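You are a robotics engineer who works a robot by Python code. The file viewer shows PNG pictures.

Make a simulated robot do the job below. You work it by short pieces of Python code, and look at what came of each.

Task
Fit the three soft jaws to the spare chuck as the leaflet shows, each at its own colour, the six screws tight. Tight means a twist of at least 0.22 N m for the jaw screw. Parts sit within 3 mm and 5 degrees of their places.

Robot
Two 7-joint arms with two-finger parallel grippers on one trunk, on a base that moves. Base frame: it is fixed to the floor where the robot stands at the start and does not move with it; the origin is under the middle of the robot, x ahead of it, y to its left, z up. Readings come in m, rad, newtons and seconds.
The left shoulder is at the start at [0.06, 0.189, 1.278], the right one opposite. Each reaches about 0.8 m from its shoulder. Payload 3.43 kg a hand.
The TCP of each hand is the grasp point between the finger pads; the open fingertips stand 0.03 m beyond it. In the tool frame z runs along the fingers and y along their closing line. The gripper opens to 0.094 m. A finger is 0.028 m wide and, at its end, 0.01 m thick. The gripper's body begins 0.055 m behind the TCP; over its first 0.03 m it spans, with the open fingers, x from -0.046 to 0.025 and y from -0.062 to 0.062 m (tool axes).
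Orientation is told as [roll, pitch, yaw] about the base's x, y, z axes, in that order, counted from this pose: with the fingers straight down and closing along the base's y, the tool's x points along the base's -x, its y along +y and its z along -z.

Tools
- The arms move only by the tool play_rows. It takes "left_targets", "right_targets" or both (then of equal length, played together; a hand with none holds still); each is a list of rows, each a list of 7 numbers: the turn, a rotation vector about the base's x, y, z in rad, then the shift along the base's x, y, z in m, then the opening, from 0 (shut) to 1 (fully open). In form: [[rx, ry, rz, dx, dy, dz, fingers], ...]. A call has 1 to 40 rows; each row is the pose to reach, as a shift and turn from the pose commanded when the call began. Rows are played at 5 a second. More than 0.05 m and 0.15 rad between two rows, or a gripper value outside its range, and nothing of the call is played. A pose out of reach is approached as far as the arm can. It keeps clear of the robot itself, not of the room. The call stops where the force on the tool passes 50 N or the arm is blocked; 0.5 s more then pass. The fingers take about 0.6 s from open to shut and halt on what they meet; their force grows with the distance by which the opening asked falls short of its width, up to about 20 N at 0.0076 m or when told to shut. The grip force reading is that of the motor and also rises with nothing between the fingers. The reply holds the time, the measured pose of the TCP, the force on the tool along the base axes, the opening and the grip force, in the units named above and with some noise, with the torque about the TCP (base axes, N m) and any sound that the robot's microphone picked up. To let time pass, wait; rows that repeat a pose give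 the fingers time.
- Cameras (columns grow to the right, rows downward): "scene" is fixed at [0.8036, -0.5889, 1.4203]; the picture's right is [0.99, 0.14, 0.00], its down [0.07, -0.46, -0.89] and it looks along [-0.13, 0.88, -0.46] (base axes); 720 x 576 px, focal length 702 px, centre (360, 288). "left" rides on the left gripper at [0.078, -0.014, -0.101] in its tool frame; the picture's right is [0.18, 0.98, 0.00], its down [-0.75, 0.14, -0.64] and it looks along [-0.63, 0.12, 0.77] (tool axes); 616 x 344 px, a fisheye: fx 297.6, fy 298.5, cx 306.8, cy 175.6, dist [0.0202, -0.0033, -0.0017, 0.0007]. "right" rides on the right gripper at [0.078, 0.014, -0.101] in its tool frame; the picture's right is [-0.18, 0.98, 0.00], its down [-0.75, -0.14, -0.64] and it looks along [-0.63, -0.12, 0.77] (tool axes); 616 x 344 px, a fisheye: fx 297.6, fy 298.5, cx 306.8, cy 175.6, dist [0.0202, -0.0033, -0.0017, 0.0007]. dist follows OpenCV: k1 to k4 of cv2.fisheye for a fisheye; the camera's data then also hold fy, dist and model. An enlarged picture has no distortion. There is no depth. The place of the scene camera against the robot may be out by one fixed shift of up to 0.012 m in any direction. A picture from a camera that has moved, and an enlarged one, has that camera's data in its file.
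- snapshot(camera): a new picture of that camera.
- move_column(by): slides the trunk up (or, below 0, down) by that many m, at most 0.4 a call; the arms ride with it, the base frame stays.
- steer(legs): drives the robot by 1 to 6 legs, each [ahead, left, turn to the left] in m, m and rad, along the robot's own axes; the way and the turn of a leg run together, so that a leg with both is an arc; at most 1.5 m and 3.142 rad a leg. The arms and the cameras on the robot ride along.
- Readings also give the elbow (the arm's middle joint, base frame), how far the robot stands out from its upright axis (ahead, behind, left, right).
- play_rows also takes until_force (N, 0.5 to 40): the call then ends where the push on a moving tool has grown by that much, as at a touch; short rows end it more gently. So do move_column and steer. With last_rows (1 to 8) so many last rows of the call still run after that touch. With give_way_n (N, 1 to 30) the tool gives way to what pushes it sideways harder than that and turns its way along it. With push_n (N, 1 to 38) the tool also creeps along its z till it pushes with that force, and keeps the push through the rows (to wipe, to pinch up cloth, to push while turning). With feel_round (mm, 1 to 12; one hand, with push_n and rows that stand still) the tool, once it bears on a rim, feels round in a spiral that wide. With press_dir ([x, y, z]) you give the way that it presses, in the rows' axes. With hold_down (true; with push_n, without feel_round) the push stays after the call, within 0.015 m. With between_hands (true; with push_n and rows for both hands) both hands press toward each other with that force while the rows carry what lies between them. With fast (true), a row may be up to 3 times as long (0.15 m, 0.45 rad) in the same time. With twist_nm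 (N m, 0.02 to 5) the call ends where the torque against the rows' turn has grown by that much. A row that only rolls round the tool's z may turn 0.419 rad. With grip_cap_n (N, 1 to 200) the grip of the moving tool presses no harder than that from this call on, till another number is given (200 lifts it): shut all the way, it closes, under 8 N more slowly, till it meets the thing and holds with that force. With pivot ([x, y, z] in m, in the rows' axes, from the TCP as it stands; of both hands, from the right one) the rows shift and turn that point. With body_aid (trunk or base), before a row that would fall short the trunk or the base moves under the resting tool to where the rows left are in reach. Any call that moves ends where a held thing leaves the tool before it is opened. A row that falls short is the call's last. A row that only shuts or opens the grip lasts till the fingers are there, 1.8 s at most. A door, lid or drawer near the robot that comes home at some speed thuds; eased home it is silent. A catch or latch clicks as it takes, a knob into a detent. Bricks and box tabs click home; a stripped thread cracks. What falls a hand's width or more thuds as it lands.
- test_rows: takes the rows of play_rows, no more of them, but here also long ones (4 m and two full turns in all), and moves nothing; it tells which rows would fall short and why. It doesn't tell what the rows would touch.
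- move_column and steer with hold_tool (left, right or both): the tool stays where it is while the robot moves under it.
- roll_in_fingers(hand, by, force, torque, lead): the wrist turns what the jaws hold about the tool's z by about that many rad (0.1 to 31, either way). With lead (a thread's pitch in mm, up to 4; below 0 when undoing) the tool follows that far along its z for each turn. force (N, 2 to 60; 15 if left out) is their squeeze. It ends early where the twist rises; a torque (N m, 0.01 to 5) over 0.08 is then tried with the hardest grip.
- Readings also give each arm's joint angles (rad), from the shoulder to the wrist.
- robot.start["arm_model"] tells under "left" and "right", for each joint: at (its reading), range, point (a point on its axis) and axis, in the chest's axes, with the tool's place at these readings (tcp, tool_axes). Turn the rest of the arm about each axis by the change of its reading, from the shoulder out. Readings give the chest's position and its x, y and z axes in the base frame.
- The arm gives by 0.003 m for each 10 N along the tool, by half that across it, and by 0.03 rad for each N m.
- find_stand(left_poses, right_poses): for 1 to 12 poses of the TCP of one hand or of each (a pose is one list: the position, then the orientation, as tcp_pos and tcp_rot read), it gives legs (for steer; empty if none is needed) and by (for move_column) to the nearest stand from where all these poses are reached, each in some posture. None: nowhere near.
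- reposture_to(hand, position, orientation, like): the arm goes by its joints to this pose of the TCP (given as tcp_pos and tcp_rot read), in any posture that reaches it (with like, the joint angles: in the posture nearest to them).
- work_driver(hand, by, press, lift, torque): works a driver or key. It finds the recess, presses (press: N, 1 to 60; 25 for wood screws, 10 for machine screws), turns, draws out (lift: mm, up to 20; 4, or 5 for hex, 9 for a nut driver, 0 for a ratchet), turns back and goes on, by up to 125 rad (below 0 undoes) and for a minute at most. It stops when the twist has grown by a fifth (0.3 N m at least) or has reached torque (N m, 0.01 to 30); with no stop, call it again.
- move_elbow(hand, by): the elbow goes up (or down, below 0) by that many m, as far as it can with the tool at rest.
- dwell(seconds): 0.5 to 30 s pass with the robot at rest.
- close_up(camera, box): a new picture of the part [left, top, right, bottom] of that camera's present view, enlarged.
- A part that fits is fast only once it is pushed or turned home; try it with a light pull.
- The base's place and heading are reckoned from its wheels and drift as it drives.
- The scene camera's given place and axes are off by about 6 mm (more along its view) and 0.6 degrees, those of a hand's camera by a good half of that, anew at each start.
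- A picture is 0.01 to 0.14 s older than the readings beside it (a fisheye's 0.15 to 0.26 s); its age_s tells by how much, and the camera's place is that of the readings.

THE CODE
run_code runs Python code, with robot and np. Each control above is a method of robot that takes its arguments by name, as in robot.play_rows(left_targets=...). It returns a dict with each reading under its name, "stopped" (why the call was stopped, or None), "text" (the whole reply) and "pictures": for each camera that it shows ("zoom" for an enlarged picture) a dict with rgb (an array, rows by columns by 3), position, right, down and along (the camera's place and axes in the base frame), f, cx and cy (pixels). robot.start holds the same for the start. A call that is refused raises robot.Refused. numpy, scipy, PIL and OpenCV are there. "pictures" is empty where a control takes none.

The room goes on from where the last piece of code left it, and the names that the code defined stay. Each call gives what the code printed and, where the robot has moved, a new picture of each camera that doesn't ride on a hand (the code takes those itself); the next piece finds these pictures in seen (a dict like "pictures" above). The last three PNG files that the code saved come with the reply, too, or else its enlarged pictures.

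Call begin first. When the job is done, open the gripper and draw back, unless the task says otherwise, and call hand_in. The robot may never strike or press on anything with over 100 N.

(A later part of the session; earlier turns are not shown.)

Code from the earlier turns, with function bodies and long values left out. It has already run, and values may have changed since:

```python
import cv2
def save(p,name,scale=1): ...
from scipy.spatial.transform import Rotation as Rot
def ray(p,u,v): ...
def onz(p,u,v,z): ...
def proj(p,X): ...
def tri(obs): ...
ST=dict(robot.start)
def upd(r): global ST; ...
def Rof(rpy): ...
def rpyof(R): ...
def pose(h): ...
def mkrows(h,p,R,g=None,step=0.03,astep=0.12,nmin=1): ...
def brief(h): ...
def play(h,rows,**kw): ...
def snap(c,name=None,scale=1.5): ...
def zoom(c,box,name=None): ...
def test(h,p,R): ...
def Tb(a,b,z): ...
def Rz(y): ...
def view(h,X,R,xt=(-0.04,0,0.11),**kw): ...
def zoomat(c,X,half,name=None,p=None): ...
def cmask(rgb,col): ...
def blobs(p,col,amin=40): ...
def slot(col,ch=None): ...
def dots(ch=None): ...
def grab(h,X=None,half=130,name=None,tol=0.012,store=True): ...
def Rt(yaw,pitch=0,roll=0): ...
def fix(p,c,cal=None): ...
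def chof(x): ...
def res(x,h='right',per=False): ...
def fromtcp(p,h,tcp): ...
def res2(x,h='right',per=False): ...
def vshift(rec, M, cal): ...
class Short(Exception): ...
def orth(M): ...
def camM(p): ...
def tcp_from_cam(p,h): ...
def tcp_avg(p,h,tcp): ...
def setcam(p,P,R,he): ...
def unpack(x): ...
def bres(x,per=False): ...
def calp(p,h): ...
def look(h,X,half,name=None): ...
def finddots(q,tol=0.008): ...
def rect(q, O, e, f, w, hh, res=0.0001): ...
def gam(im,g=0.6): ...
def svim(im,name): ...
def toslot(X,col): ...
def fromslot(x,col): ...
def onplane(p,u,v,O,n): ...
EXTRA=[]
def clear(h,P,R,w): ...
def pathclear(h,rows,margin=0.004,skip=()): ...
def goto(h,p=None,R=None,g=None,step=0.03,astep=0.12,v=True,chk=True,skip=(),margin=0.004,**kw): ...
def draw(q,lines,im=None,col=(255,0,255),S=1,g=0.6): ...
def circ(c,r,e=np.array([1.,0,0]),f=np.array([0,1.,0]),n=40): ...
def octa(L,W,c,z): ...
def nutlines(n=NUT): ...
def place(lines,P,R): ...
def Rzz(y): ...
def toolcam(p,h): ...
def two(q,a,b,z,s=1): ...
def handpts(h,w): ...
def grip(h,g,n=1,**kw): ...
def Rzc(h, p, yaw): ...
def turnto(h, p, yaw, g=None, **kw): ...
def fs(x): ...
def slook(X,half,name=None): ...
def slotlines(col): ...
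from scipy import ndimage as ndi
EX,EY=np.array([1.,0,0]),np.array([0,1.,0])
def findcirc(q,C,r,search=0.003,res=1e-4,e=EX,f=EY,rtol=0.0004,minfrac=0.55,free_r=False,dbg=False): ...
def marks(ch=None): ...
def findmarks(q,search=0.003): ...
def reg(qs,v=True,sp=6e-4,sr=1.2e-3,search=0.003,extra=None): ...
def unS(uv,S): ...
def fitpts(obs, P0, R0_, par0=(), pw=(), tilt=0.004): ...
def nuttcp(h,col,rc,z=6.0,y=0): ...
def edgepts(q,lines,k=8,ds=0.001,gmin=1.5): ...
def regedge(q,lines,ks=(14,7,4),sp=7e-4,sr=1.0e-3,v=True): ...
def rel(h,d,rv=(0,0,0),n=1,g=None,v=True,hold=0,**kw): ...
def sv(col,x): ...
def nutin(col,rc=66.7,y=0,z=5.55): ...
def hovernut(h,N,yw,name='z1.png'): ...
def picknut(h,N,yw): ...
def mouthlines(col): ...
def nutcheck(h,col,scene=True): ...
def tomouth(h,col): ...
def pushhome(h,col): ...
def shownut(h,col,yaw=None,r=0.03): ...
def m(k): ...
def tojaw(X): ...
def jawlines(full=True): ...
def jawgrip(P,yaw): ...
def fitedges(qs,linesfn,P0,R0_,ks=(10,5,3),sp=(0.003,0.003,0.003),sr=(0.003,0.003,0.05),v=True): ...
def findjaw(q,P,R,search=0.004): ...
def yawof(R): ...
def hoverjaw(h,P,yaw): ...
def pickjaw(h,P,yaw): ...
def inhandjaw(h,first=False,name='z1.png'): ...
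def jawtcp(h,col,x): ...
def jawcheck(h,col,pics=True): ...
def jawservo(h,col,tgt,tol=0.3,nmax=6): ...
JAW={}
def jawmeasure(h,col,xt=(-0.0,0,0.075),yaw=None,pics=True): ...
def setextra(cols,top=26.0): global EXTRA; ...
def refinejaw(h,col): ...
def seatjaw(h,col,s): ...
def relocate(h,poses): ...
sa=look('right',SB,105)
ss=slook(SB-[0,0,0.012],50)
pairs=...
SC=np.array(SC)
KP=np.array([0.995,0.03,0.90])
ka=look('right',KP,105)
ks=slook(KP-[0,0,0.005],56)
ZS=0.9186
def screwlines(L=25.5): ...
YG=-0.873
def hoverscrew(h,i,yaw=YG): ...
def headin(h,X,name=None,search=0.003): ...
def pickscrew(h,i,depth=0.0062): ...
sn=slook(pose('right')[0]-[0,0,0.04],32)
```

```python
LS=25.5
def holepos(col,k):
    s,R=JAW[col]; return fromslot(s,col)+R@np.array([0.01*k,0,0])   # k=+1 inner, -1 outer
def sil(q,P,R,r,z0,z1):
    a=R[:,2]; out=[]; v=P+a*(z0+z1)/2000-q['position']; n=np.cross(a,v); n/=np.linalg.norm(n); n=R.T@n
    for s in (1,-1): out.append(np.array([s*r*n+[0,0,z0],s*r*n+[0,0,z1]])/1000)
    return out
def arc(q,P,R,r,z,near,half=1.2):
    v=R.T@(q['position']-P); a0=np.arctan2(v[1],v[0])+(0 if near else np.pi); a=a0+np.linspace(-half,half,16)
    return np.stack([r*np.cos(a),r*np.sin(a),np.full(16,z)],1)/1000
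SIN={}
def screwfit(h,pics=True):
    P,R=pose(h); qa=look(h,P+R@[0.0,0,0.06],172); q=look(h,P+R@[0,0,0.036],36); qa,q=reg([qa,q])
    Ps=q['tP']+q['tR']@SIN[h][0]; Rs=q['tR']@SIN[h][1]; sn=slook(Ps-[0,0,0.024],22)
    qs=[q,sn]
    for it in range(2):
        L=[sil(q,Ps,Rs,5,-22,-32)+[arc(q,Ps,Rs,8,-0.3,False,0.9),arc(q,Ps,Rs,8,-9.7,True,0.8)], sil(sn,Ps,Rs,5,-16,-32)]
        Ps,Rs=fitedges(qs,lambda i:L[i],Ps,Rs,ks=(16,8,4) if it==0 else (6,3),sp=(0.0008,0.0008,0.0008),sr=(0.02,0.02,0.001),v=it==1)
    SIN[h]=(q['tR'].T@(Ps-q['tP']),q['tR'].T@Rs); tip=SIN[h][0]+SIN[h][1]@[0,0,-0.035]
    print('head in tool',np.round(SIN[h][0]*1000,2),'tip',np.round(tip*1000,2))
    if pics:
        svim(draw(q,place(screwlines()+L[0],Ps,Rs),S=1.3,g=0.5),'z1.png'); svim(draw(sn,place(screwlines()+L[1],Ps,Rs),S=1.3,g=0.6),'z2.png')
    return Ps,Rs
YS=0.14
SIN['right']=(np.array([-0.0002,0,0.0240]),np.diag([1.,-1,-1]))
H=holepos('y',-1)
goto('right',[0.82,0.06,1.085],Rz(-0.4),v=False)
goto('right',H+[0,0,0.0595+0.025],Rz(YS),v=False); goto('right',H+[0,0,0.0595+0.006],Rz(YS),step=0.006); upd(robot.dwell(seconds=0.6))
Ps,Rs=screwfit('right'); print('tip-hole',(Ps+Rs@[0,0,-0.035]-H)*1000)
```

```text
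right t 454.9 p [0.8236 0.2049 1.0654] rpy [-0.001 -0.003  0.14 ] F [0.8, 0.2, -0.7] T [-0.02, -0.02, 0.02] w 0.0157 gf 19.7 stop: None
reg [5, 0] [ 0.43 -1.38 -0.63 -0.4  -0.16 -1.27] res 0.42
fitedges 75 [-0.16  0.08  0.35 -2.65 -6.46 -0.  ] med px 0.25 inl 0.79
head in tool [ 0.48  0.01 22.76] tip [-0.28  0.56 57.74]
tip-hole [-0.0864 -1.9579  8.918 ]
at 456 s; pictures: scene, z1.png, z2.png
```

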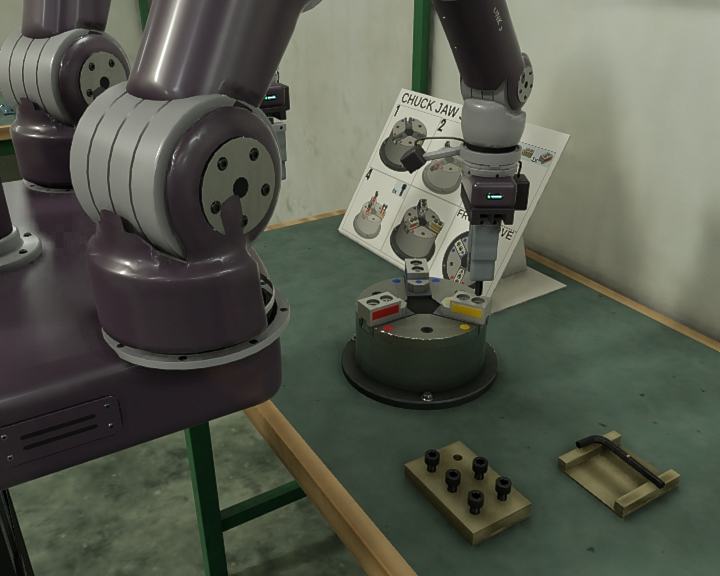

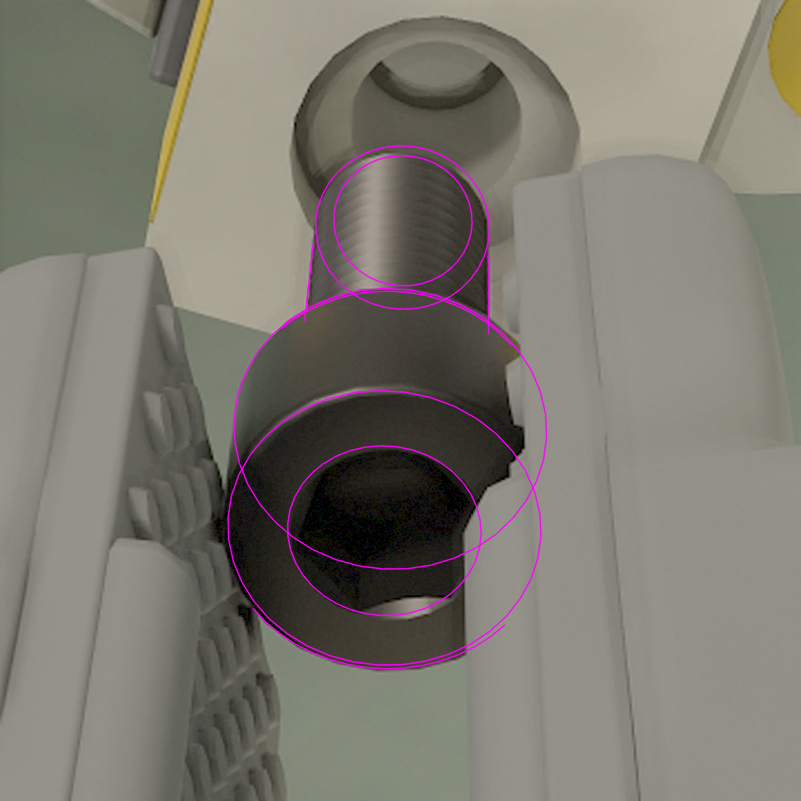

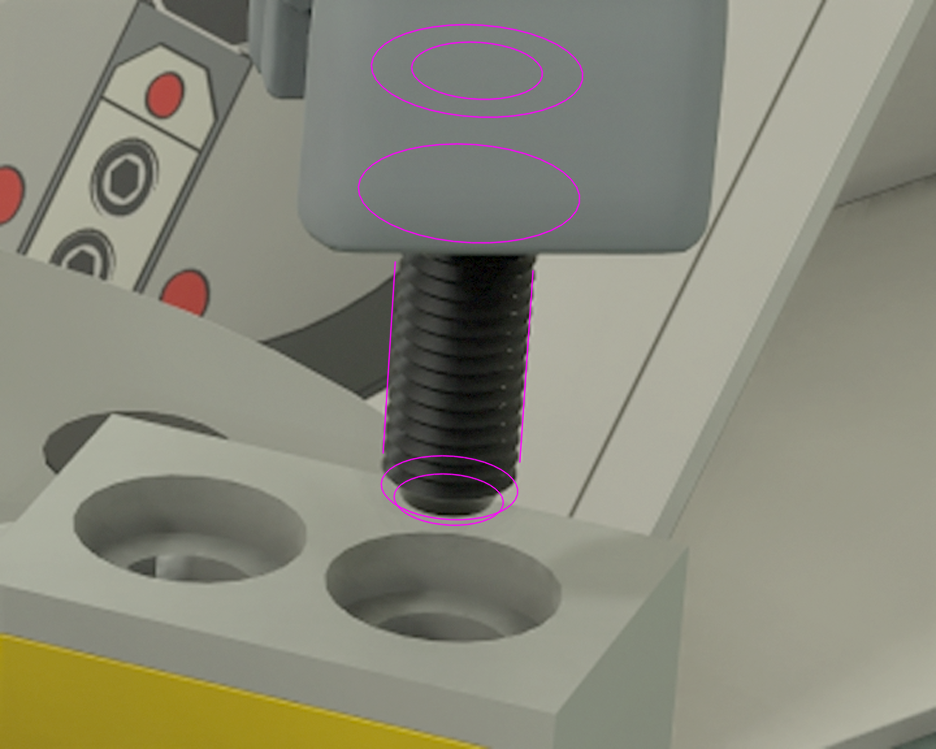

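```python
LS=25.0
def screwlines(L=25.0):
    Ls=[circ((0,0,0),7.6),circ((0,0,-10),8),circ((0,0,-10-L+1.7),5),circ((0,0,-10-L),3.4),circ((0,0,0),4.7)]
    return [l/1000 for l in Ls]
def handreg(h):
    P,R=pose(h); qa=reg(look(h,P+R@[0.0,0,0.06],172),v=False); n=len(findmarks(qa)); return qa,n
def tipcheck(h,H,zs=-0.030):
    qa,n=handreg(h); Ps=qa['tP']+qa['tR']@SIN[h][0]; Rs=qa['tR']@SIN[h][1]
    tip=(Ps+Rs@[0,0,-0.035]-H)*1000; mid=(Ps+Rs@[0,0,zs]-H)*1000; ax=(qa['tP']+qa['tR']@[0,0,0.026]-H)*1000
    print('marks',n,'tip-hole',np.round(tip,2),'axis-hole',np.round(ax,2),'F',ST[h+'_wrist_force'],'tilt',np.round(qa['tR'][:2,2],4)); return tip,mid,ax
def insertscrew(h,H):
    for it in range(4):
        tip,mid,ax=tipcheck(h,H)
        if np.hypot(*mid[:2])<0.5 and tip[2]<4: break
        rel(h,np.array([-mid[0]*0.9,-mid[1]*0.9,(1.0-tip[2]) if tip[2]>2.5 else 0])/1000,n=2,v=False); upd(robot.dwell(seconds=0.5))
    rel(h,np.array([-mid[0]*0.5,-mid[1]*0.5,-10-tip[2]])/1000,n=8,until_force=3.5); st=ST['stopped']; upd(robot.dwell(seconds=0.5))
    tip,mid,ax=tipcheck(h,H,-0.022)
    if st: return tip
    rel(h,np.array([-mid[0]*0.7,-mid[1]*0.7,-23.5-tip[2]])/1000,n=12,until_force=3.5); upd(robot.dwell(seconds=0.6))
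    tip,mid,ax=tipcheck(h,H); return tip
tip=insertscrew('right',H)
sn=slook(H+[0,0,0.004],24); svim(draw(sn,[],S=1.3,g=0.6),'z2.png')
```

```text
marks 5 tip-hole [-0.09 -1.96  8.91] axis-hole [-0.11 -2.45 40.65] F [0.1, -0.7, -0.9] tilt [-0.0055 -0.0031]
marks 5 tip-hole [-0.59 -0.14  1.02] axis-hole [-0.62 -0.64 32.76] F [0.1, 0.0, -0.9] tilt [-0.0052 -0.003 ]
marks 5 tip-hole [-0.24  0.31  1.08] axis-hole [-0.28 -0.19 32.83] F [-0.6, 0.3, -0.7] tilt [-0.0051 -0.003 ]
right t 460.6 p [0.822  0.2054 1.0443] rpy [-0.002  0.006  0.142] F [-0.3, -0.4, -0.3] T [-0.02, 0.01, -0.01] w 0.0157 gf 19.9 stop: None
marks 5 tip-hole [ -0.81   0.31 -10.46] axis-hole [-0.85 -0.19 21.28] F [-0.4, 0.4, -0.2] tilt [-0.005  -0.0027]
right t 463.9 p [0.8247 0.2051 1.0328] rpy [-0.002  0.006  0.142] F [0.8, 0.5, -0.7] T [0.03, 0.0, 0.01] w 0.0157 gf 20.0 stop: None
marks 4 tip-hole [  0.41  -0.26 -23.18] axis-hole [ 0.38 -0.77  8.57] F [-0.2, 0.3, -0.3] tilt [-0.0052 -0.0025]
at 464 s; pictures: scene, z2.png
```

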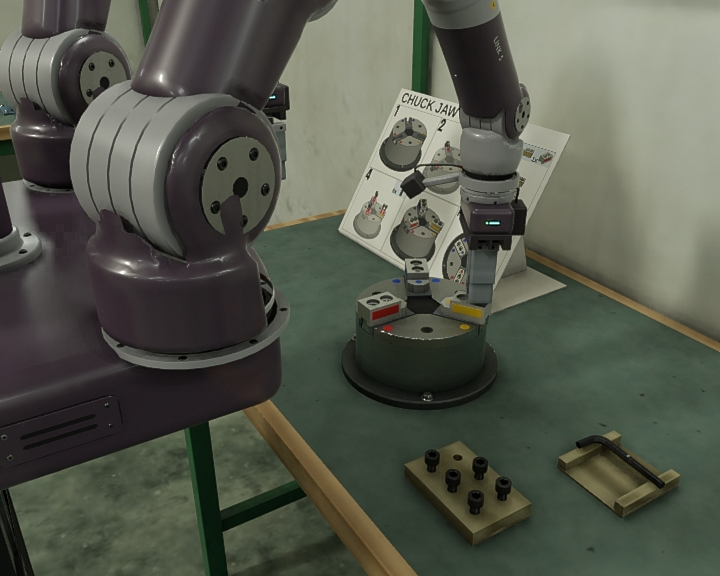

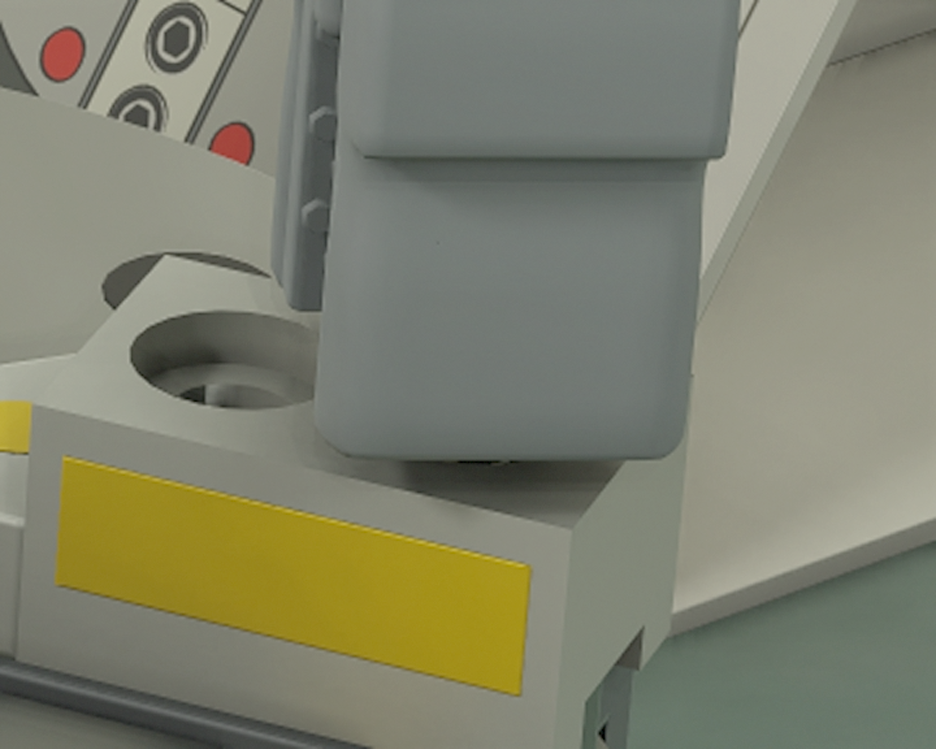

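```python
rel('right',np.array([-0.2,0.4,-3.2])/1000,n=6,until_force=3); upd(robot.dwell(seconds=0.8)); brief('right')
tip,mid,ax=tipcheck('right',H)
```

```text
right t 465.9 p [0.8251 0.2069 1.033 ] rpy [-0.004  0.006  0.142] F [-0.2, -0.6, 0.1] T [-0.03, 0.0, -0.02] w 0.0156 gf 20.0 stop: stopped in row 5 (right hand): the force on the tool changed by as much as was asked; the commanded pose now lies on the row's line, as far along as the tool got
right t 466.7 p [0.8245 0.2064 1.0331] rpy [-0.004  0.004  0.142] F [-0.7, 0.3, -0.4] T [-0.04, -0.02, 0.04] w 0.0156 gf 20.0 stop: None
marks 4 tip-hole [ -0.01   0.52 -23.22] axis-hole [-0.11  0.06  8.53] F [-0.7, 0.3, -0.4] tilt [-0.0032 -0.0041]
at 467 s; pictures: scene, 959_zoom.png
```

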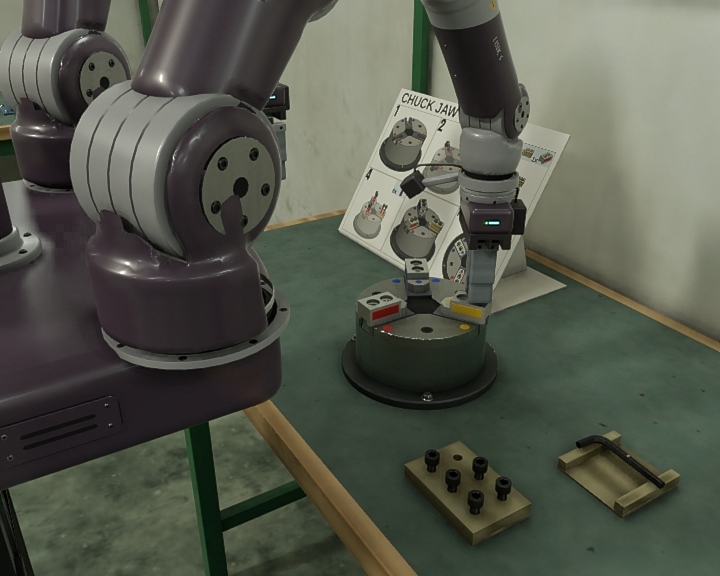

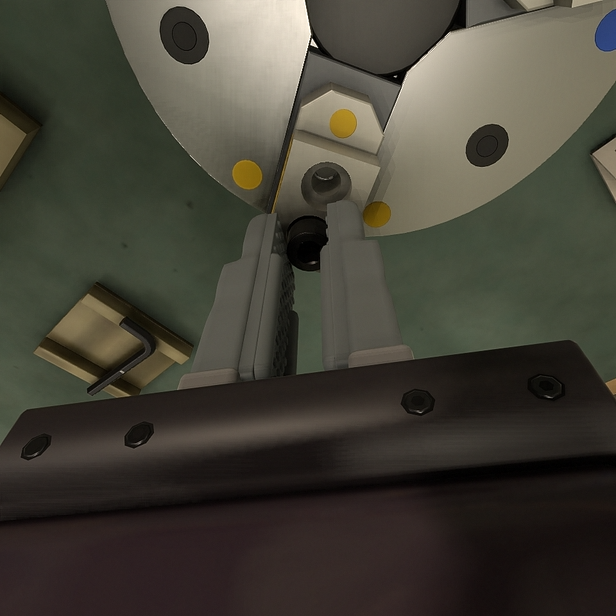

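```python
rel('right',np.array([0,0,-0.5])/1000,hold=2)
r=upd(robot.roll_in_fingers(hand='right',by=6.3,lead=1.5,force=15,torque=0.08)); print(r['text'])
print([k for k in r.keys()])
tip,mid,ax=tipcheck('right',H)
```

```text
right t 467.4 p [0.8245 0.2064 1.0331] rpy [-0.004  0.006  0.142] F [0.0, 0.4, -0.4] T [-0.05, 0.0, 0.0] w 0.0156 gf 20.2 stop: None
time: 491.9
left_tcp_pos: [0.4924, 0.4115, 1.1188]
left_tcp_rot: [-0.005, 0.004, 0.686]
left_wrist_force: [0.2, 0.0, 0.2]
left_mean force: [-0.09, -0.09, -0.01]
left_wrist_torque: [0.04, 0.03, 0.02]
left_gripper_width: 0.0937
left_grip_force: 0.1
left_joint angles: [0.518, 0.288, 0.286, 2.072, 0.007, 0.501, -0.52]
left_elbow: [0.4327, 0.2643, 1.547]
right_tcp_pos: [0.825, 0.2062, 1.0326]
right_tcp_rot: [0.001, 0.008, 0.118]
right_wrist_force: [0.0, 0.3, -1.2]
right_mean force: [0.29, 0.13, 0.15]
right_wrist_torque: [-0.01, 0.0, -0.01]
right_gripper_width: 0.0257
right_grip_force: 0.1
right_joint angles: [-0.384, 0.616, 0.571, 1.325, 0.01, 0.632, 0.939]
right_elbow: [0.7343, 0.0408, 1.4381]
trunk travel left (down, up): [-0.852, 0.138]
robot x, y, heading: [0.4461, -0.0671, 0.682]
stands out: [0.522, 0.259, 0.409, 0.273]
chest position: [0.4473, -0.0689, 1.2796]
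chest axes: [[0.7766, 0.63, -0.0016], [-0.63, 0.7766, -0.001], [0.0006, 0.0018, 1.0]]
fingers rolled: 6.301
strokes: 4
['stopped', 'text', 'time', 'left_tcp_pos', 'left_tcp_rot', 'left_wrist_force', 'left_mean force', 'left_wrist_torque', 'left_gripper_width', 'left_grip_force', 'left_joint angles', 'left_elbow', 'right_tcp_pos', 'right_tcp_rot', 'right_wrist_force', 'right_mean force', 'right_wrist_torque', 'right_gripper_width', 'right_grip_force', 'right_joint angles', 'right_elbow', 'trunk travel left (down, up)', 'robot x, y, heading', 'stands out', 'chest position', 'chest axes', 'fingers rolled', 'strokes', 'pictures']
marks 3 tip-hole [  0.15   0.48 -23.56] axis-hole [ 0.18 -0.1   8.18] F [0.0, 0.3, -1.2] tilt [-0.0076 -0.0002]
at 492 s; pictures: scene, 964_zoom.png
```

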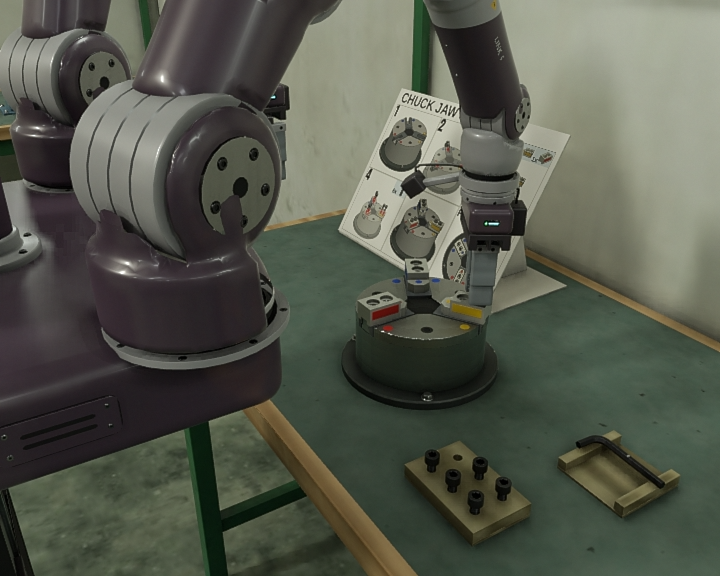

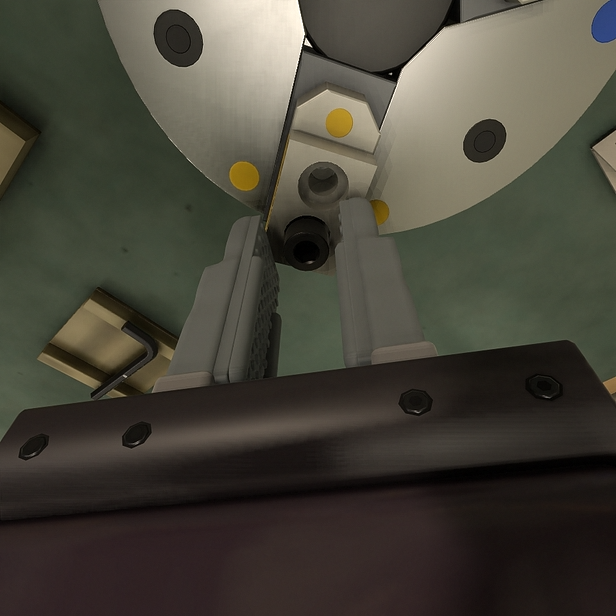

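```python
def headmeasure(h,col,k,z0,pics=True):
    H=holepos(col,k); P,R=pose(h)
    qa=look(h,P+R@[0.0,0,0.06],172); q=look(h,fromslot(JAW[col][0],col),62); qa,q=reg([qa,q],v=False)
    sn=slook(fromslot(JAW[col][0],col),24); qs=[q,sn]
    Pj,Rj=fitedges(qs,lambda i:jawlines(False)[:1],fromslot(JAW[col][0],col),JAW[col][1],ks=(10,5,3),sp=(0.002,0.002,0.0003),sr=(0.003,0.003,0.03),v=False)
    JAW[col]=(toslot(Pj,col),Rj); H=holepos(col,k)
    # coarse height from the scene picture: darkest top arc
    best=None; g=cv2.cvtColor(np.asarray(sn['rgb']).astype(np.uint8),cv2.COLOR_RGB2GRAY).astype(float)
    for z in np.arange(z0-3,z0+3,0.1):
        Ps=H+[0,0,z/1000]; sc_=0
        for qq,gg in ((sn,g),):
            A=proj(qq,arc(qq,Ps,np.eye(3),8,-0.3,False,0.9)+Ps)
            sc_+=(ndi.map_coordinates(gg,[A[:,1]-2,A[:,0]],order=1)-ndi.map_coordinates(gg,[A[:,1]+2,A[:,0]],order=1)).clip(-25,25).mean()
        if best is None or sc_>best[0]: best=(sc_,z)
    Ps=H+[0,0,best[1]/1000]; Rs=np.eye(3)
    L=[[arc(qq,Ps,Rs,8,-0.3,False,1.4)]+sil(qq,Ps,Rs,8,-1,-4.5) for qq in qs]
    Ps,Rs=fitedges(qs,lambda i:L[i],Ps,Rs,ks=(8,4,3),sp=(0.0008,0.0008,0.001),sr=(0.002,0.002,0.001),v=False)
    d=(Ps-H)*1000; print(col,k,'head-hole',np.round(d,2),'jaw',np.round(JAW[col][0],2),'yaw',round(float((yawof(Rj)-slot(col)[2])%(2*np.pi)-np.pi),4))
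    if pics:
        Ls=place(screwlines()[:1],Ps,Rs)+place(jawlines(False)[:1],Pj,Rj)
        svim(draw(q,Ls,S=1.3,g=0.5),'z1.png'); svim(draw(sn,Ls,S=1.3,g=0.6),'z2.png')
    return d
rel('right',[0,0,0.022],n=3,g=0.5,v=False); upd(robot.dwell(seconds=0.5))
d=headmeasure('right','y',-1,10.5)
```

```text
y -1 head-hole [ 0.61 -0.26  7.38] jaw [67.6  -0.14 25.97] yaw -0.0033
at 493 s; pictures: scene, z1.png, z2.png
```

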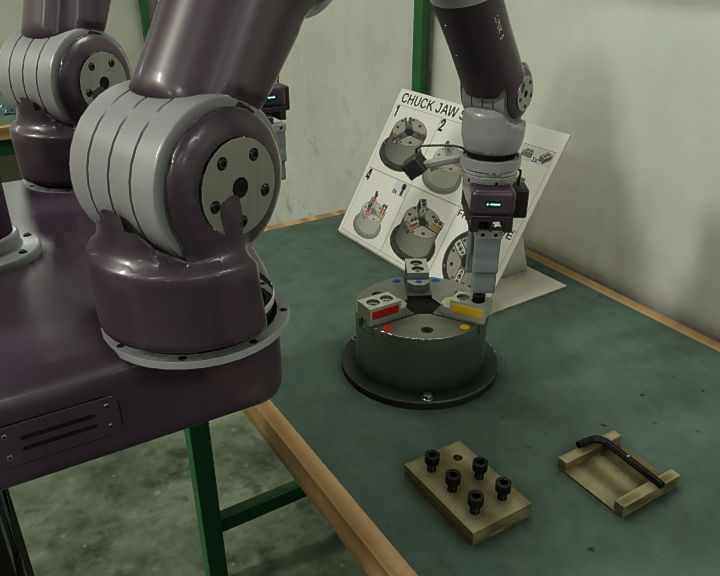

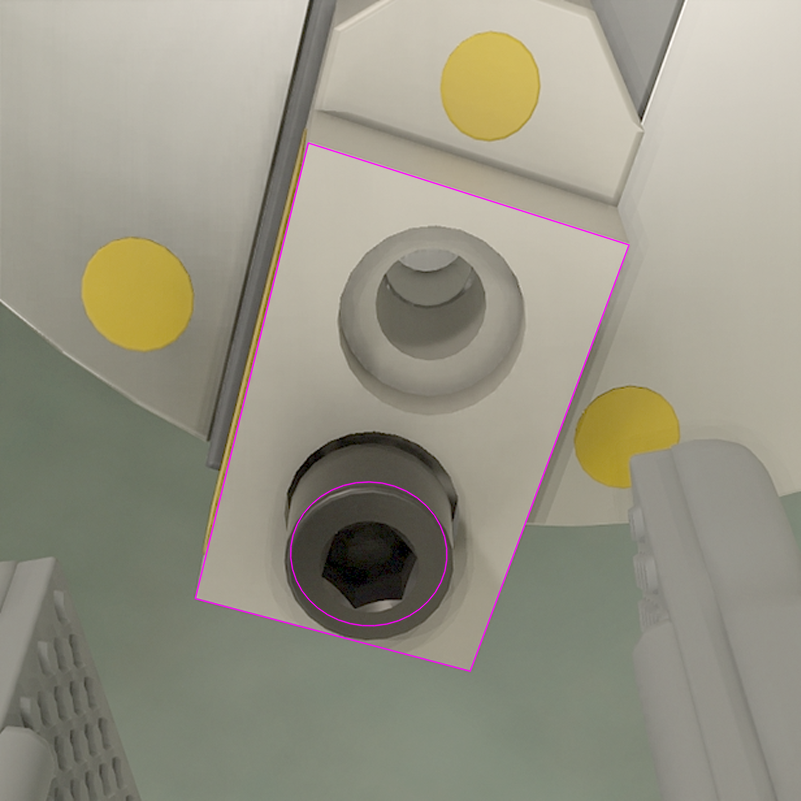

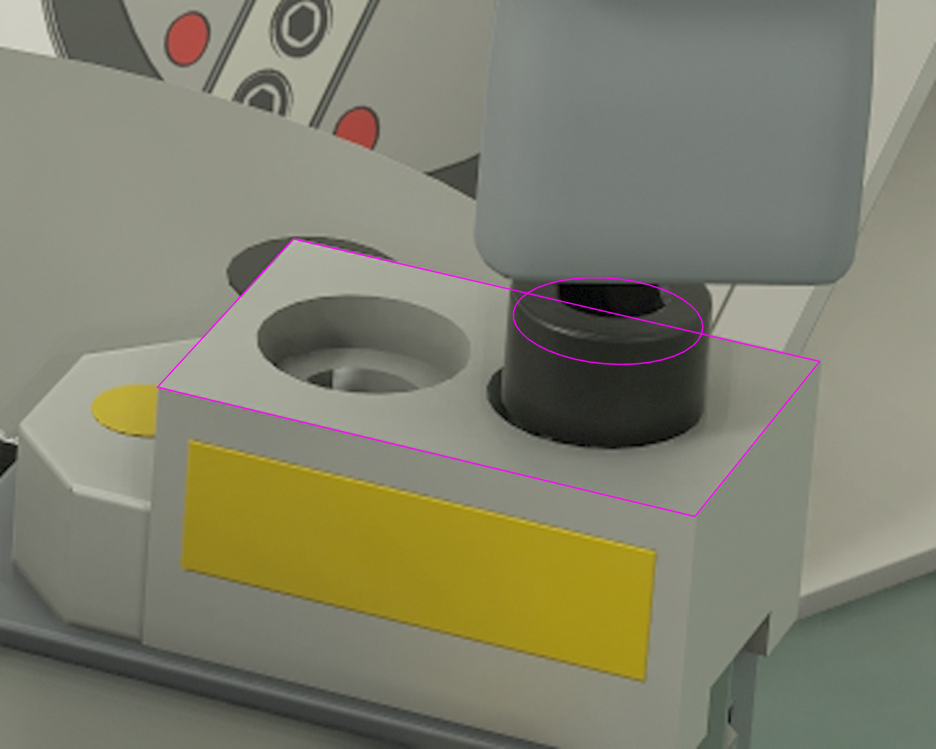

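```python
rel('right',[0,0,0.012],n=2,v=False); upd(robot.dwell(seconds=0.5))
d=headmeasure('right','y',-1,10.0)
def toaxis(h,X,ztip,tolxy=0.35,yaw=None,g=None,skip=None):
    # put the tool's axis on X (xy) with the fingertips at height ztip (world)
    R=Rz(rpyof(pose(h)[1])[2] if yaw is None else yaw)
    for it in range(6):
        qa,n=handreg(h); tip=qa['tP']+qa['tR']@[0,0,0.030]; d=np.array([X[0],X[1],ztip])-tip
        rv=Rot.from_matrix(R@qa['tR'].T).as_rotvec()
        if np.hypot(*d[:2])<tolxy/1000 and abs(d[2])<0.0005 and np.abs(rv[:2]).max()<0.008: break
        if np.abs(rv).max()<0.006: rv*=0
        d=d-np.cross(rv,qa['tR']@[0,0,0.03])
        big=np.linalg.norm(d)>0.004
        if big: d[2]+=0.0012
        rel(h,d*(1 if big else 0.8),rv,n=max(2,int(np.linalg.norm(d)/0.004)),g=g,v=False,until_force=6)
        if ST['stopped']: print('stopped',ST['stopped'])
        upd(robot.dwell(seconds=0.5))
    else:
        qa,n=handreg(h); tip=qa['tP']+qa['tR']@[0,0,0.030]; d=np.array([X[0],X[1],ztip])-tip
    print('axis error',np.round(-d*1000,2),'marks',n,'iters',it)
H=holepos('y',-1)
toaxis('right',H+d*np.array([0.5,0.5,0])/1000,H[2]+0.0052,g=0.27)
r=upd(robot.roll_in_fingers(hand='right',by=12.6,lead=1.5,force=15,torque=0.08)); print(r['text'].split('chest axes')[1],r['stopped'])
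tip,mid,ax=tipcheck('right',H)
rel('right',[0,0,0.034],n=3,g=0.5,v=False); upd(robot.dwell(seconds=0.5))
d=headmeasure('right','y',-1,7.5)
```

```text
y -1 head-hole [ 0.55 -0.22 10.13] jaw [67.61 -0.13 25.96] yaw -0.0033
axis error [-0.05 -0.24  0.  ] marks 3 iters 2
: [[0.7766, 0.63, -0.0016], [-0.63, 0.7766, -0.001], [0.0006, 0.0018, 1.0]]
fingers rolled: 12.601
strokes: 6 None
marks 3 tip-hole [  1.59   0.55 -24.17] axis-hole [1.22 0.45 7.57] F [0.7, 1.0, 0.7] tilt [ 0.0043 -0.015 ]
y -1 head-hole [ 0.18 -0.18  7.23] jaw [67.27  0.   25.95] yaw -0.0
at 542 s; pictures: scene, z1.png, z2.png
```

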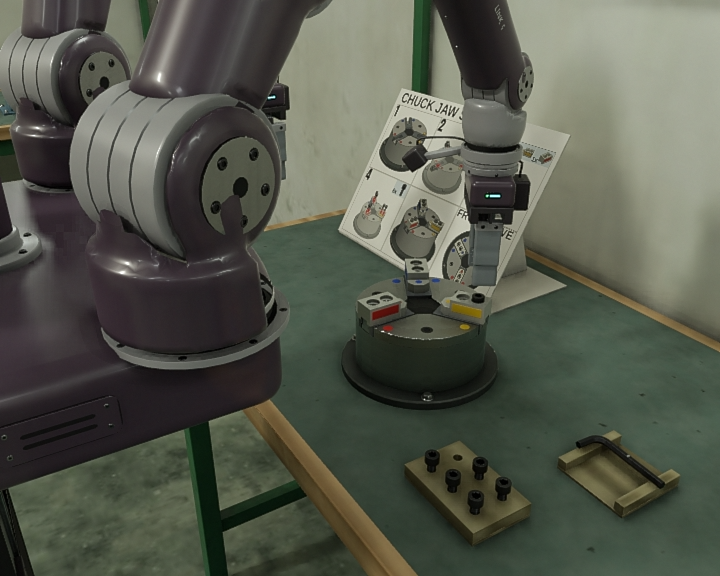

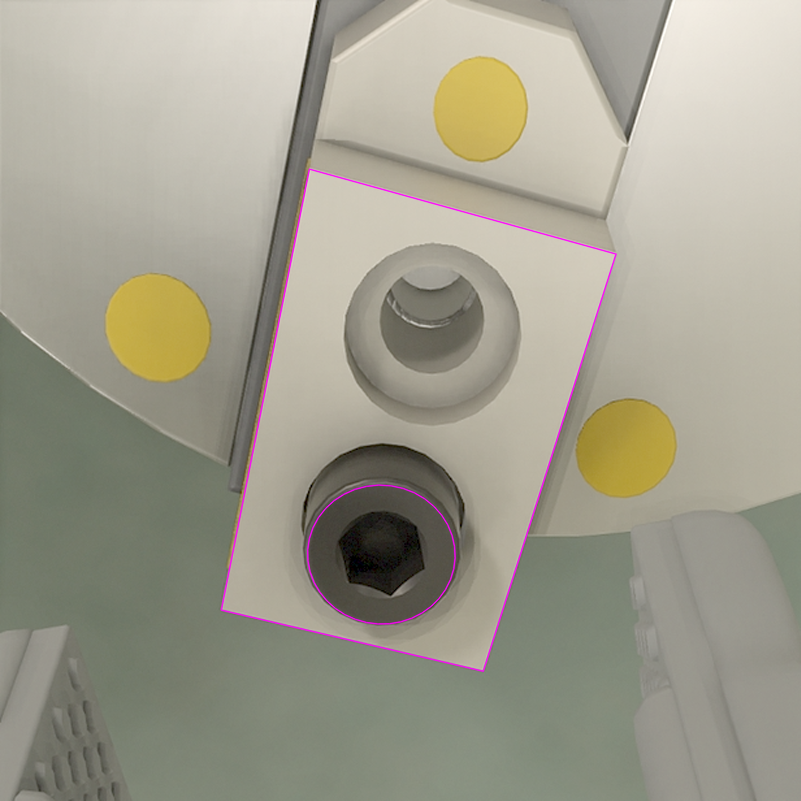

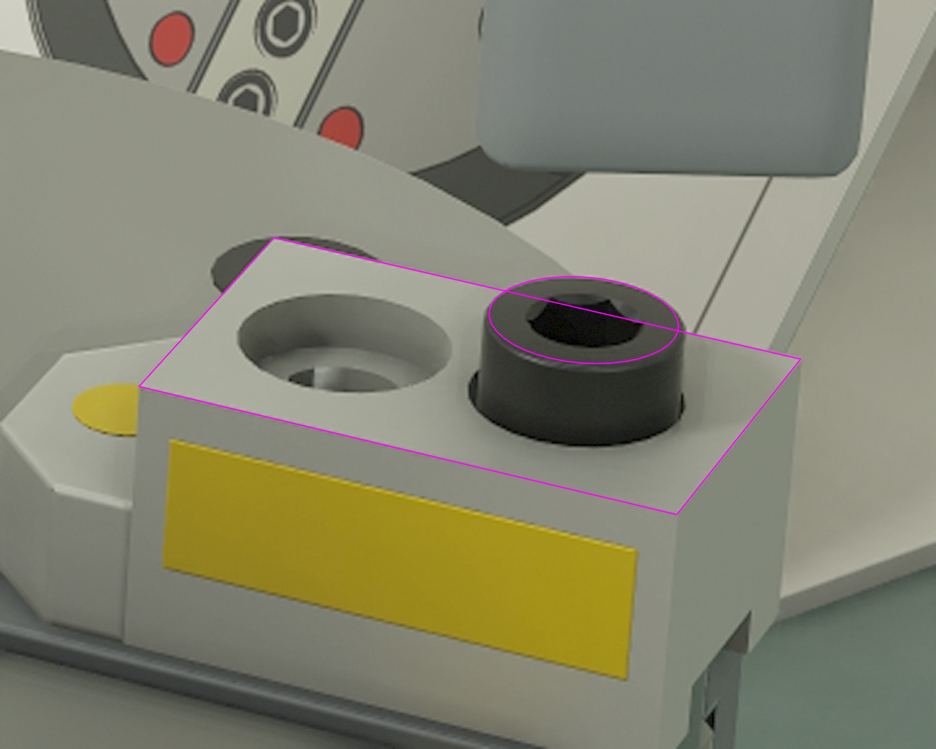

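```python
H=holepos('y',-1)
toaxis('right',H+d*np.array([0.5,0.5,0])/1000,H[2]+0.0024,g=0.27,yaw=YS)
r=upd(robot.roll_in_fingers(hand='right',by=15,lead=1.5,force=15,torque=0.08)); print(r['text'].split('chest axes')[1],r['stopped']); brief('right')
tip,mid,ax=tipcheck('right',H)
rel('right',[0,0,0.034],n=3,g=0.5,v=False); goto('right',None,Rz(YS),v=False); upd(robot.dwell(seconds=0.5))
d=headmeasure('right','y',-1,5.5)
```

```text
axis error [-0.21  0.21  0.17] marks 3 iters 3
: [[0.7766, 0.63, -0.0016], [-0.63, 0.7766, -0.001], [0.0006, 0.0018, 1.0]]
fingers rolled: 11.467
strokes: 7
stopped: the twist at the wrist rose to the torque asked for the twist at the wrist rose to the torque asked for
right t 596.2 p [0.8237 0.2066 1.0309] rpy [0.002 0.011 1.846] F [-0.3, -0.1, 0.1] T [0.04, -0.01, -0.03] w 0.0228 gf 0.0 stop: the twist at the wrist rose to the torque asked for
marks 3 tip-hole [ -0.46   0.39 -25.21] axis-hole [0.15 0.62 6.54] F [-0.3, -0.1, 0.1] tilt [ 0.0002 -0.0108]
y -1 head-hole [-0.02  0.03  5.03] jaw [67.42 -0.13 25.97] yaw -0.0031
at 601 s; pictures: scene, z1.png, z2.png
```

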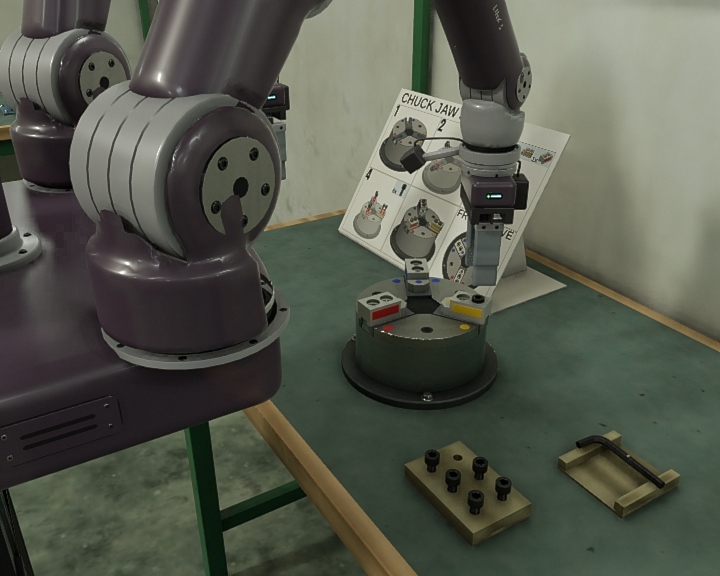

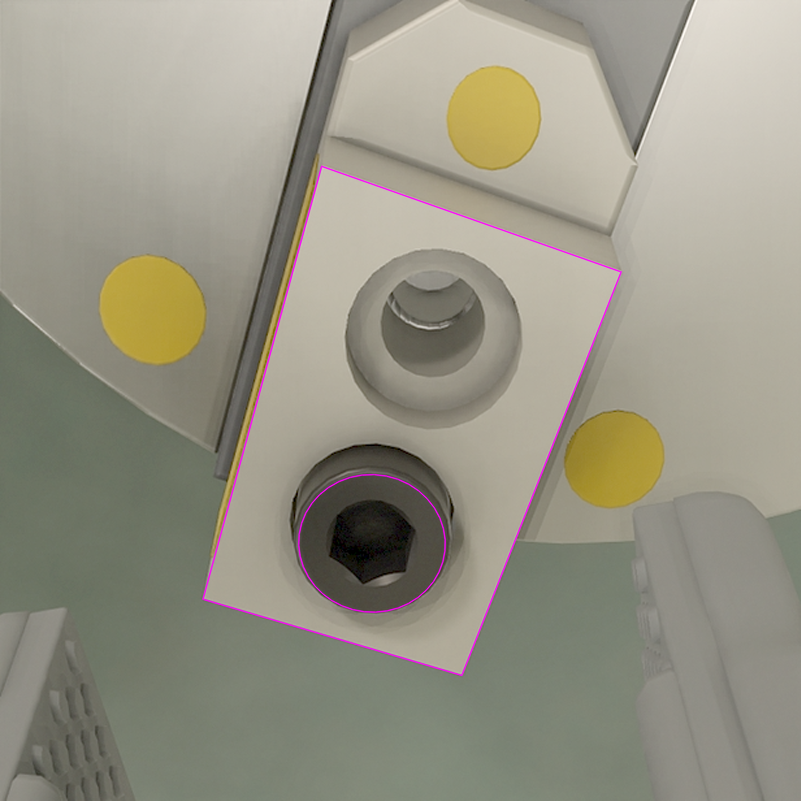

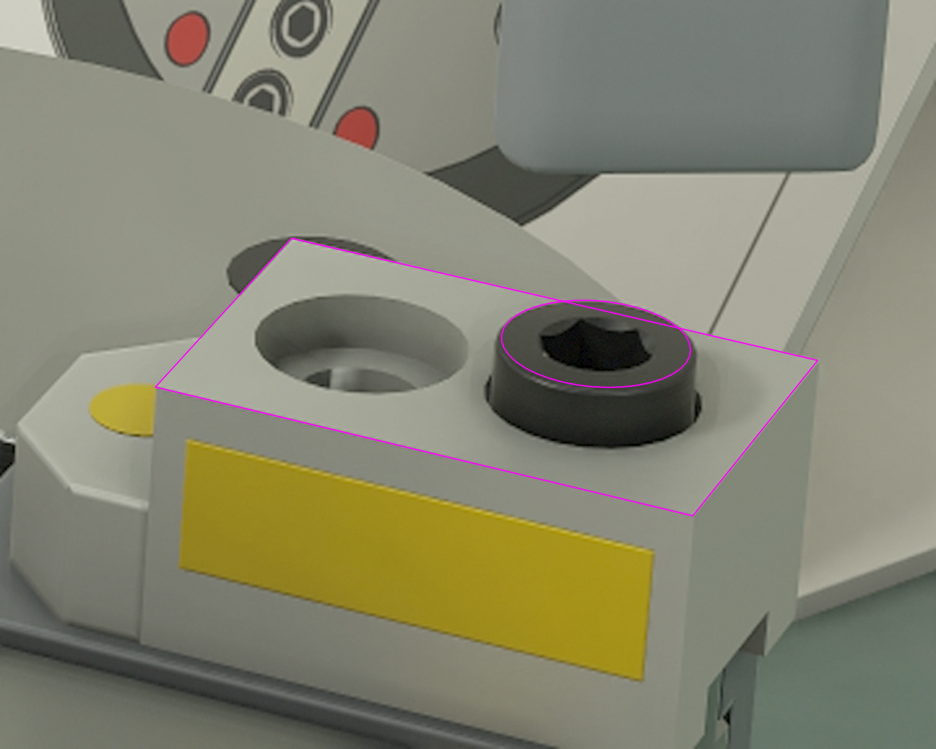

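```python
def ft(h,n=5):
    F=[];T=[]
    for i in range(n):
        r=upd(robot.dwell(seconds=0.5)); F.append(r[h+'_wrist_force']);T.append(r[h+'_wrist_torque'])
    return np.mean(F,0),np.mean(T,0)
H=holepos('y',-1)
toaxis('right',H,H[2]+0.0012,g=0.27,yaw=0.6)
F0,T0=ft('right',8); print(F0,T0)
grip('right',0.0,3); F,T=ft('right'); print('grip',F,T)
for i in range(12):
    rel('right',[0,0,0],[0,0,-0.05],v=False); F,T=ft('right',4); print(round(ST['right_tcp_rot'][2],3),np.round(F,1),np.round(T,3),ST['right_gripper_width'],[l for l in ST['text'].split('\n') if 'sound' in l or 'hear' in l])
    if T[2]-T0[2]>0.30: break
```

```text
axis error [0.04 0.05 0.09] marks 3 iters 2
[-0.075  -0.1875  0.475 ] [ 0.0037 -0.0062  0.0063]
right t 610.3 p [0.8237 0.2047 1.0304] rpy [0.005 0.002 0.599] F [-1.2, -0.7, 0.1] T [-0.07, 0.03, 0.05] w 0.0143 gf 19.5 stop: None
grip [-1.18 -1.64 -0.06] [-0.032  0.032  0.028]
0.545 [-1.  -1.8  0.1] [-0.02   0.058  0.055] 0.0143 []
0.499 [-1.1 -1.7 -0.3] [-0.035  0.045  0.07 ] 0.0143 []
0.446 [-1.5 -1.6 -0.1] [-0.045  0.028  0.065] 0.0143 []
0.398 [-0.9 -0.8 -0.2] [-0.055  0.025  0.052] 0.0144 []
0.346 [-1.2 -1.4 -0.3] [-0.048  0.048  0.042] 0.0144 []
0.301 [-1.4 -2.   0.1] [-0.022  0.035  0.05 ] 0.0144 []
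0.247 [-1.3 -1.3  0.6] [-0.038  0.027  0.05 ] 0.015 []
0.201 [-1.5 -1.1 -0.4] [-0.082  0.035  0.05 ] 0.015 []
0.147 [-0.9 -1.8  0.2] [-0.008  0.028  0.05 ] 0.0149 []
0.1 [ 1.8 -0.9 -0.4] [-0.015 -0.075  0.04 ] 0.015 []
0.055 [ 1.5 -1.3 -0.1] [ 0.    -0.065  0.052] 0.0153 []
0.0 [ 1.  -0.5 -0.2] [-0.012 -0.028  0.048] 0.0154 []
at 644 s; pictures: scene, 1030_zoom.png, 1034_zoom.png, 1038_zoom.png
```

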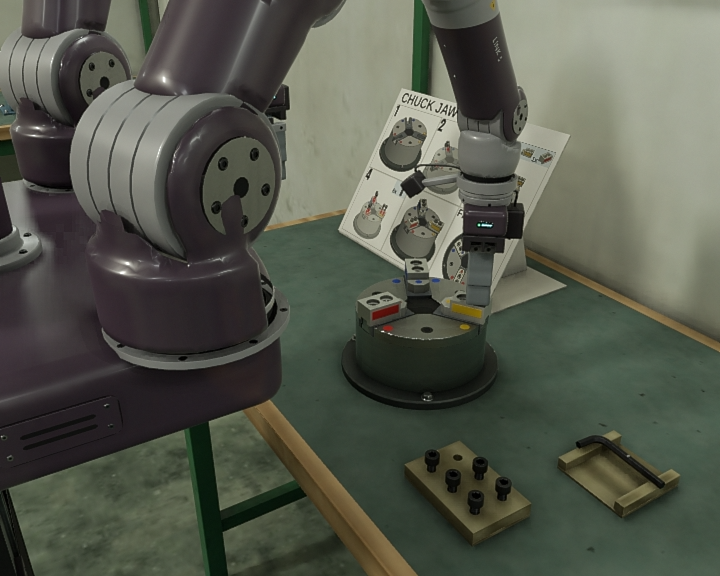

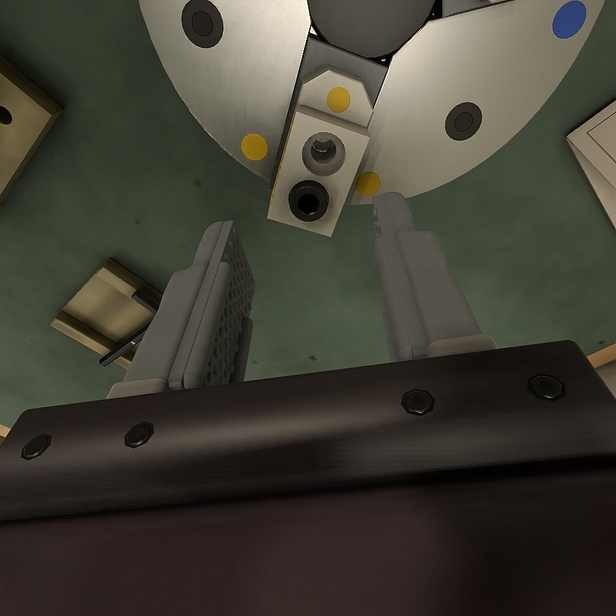

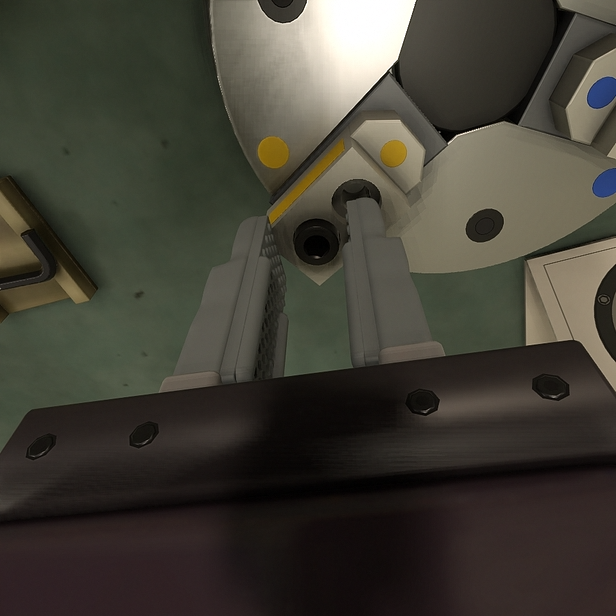

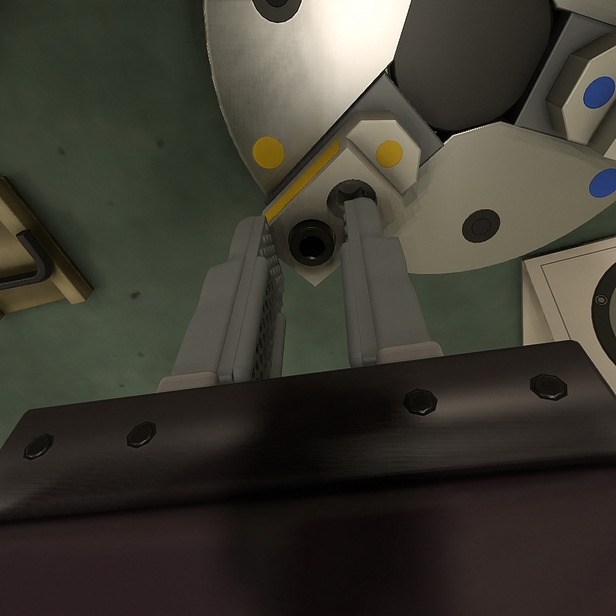

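```python
def hexangle(q,C,name=None):
    im=rect(q,np.array(C),EX,EY,0.02,0.02,5e-5); g=cv2.GaussianBlur(cv2.cvtColor(im,cv2.COLOR_RGB2GRAY).astype(np.float32),(0,0),1.5)
    an=np.linspace(0,2*np.pi,180,endpoint=False); c0=(g.shape[0]-1)/2
    pr_=np.mean([ndi.map_coordinates(g,[c0-r/5e-5*np.sin(an),c0+r/5e-5*np.cos(an)],order=1) for r in (0.0041,0.0042,0.0043,0.0044)],0)
    pr_=np.log(pr_+8); cc=-(pr_*np.exp(6j*an)).mean()
    if name: svim(gam(im,0.45),name)
    return (np.angle(cc)/6)%(np.pi/3),abs(cc)   # world angle of a corner, mod 60 deg
_hm=headmeasure
LASTQ={}
def headmeasure(h,col,k,z0,pics=True):
    d=_hm(h,col,k,z0,pics); C=holepos(col,k)+d/1000; P,R=pose(h)
    qa=look(h,P+R@[0.0,0,0.06],172); q=look(h,C,30); qa,q=reg([qa,q],v=False)
    a,s=hexangle(q,C); print('   hex corner at %.1f deg (strength %.2f)'%(np.degrees(a),s)); LASTQ[(col,k)]=(q,C,a); return d
grip('right',0.3); rel('right',[0,0,0.034],n=3,g=0.5,v=False); goto('right',None,Rz(YS),v=False); upd(robot.dwell(seconds=0.5))
d=headmeasure('right','y',-1,5.0)
```

```text
right t 644.5 p [0.8241 0.2073 1.03  ] rpy [-0.001 -0.004  0.   ] F [0.5, -0.4, 0.4] T [-0.02, -0.02, -0.01] w 0.0284 gf 0.1 stop: None
y -1 head-hole [-0.01 -0.02  4.99] jaw [67.43 -0.08 25.95] yaw -0.0042
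   hex corner at 21.1 deg (strength 0.07)
at 647 s; pictures: scene, z1.png, z2.png
```

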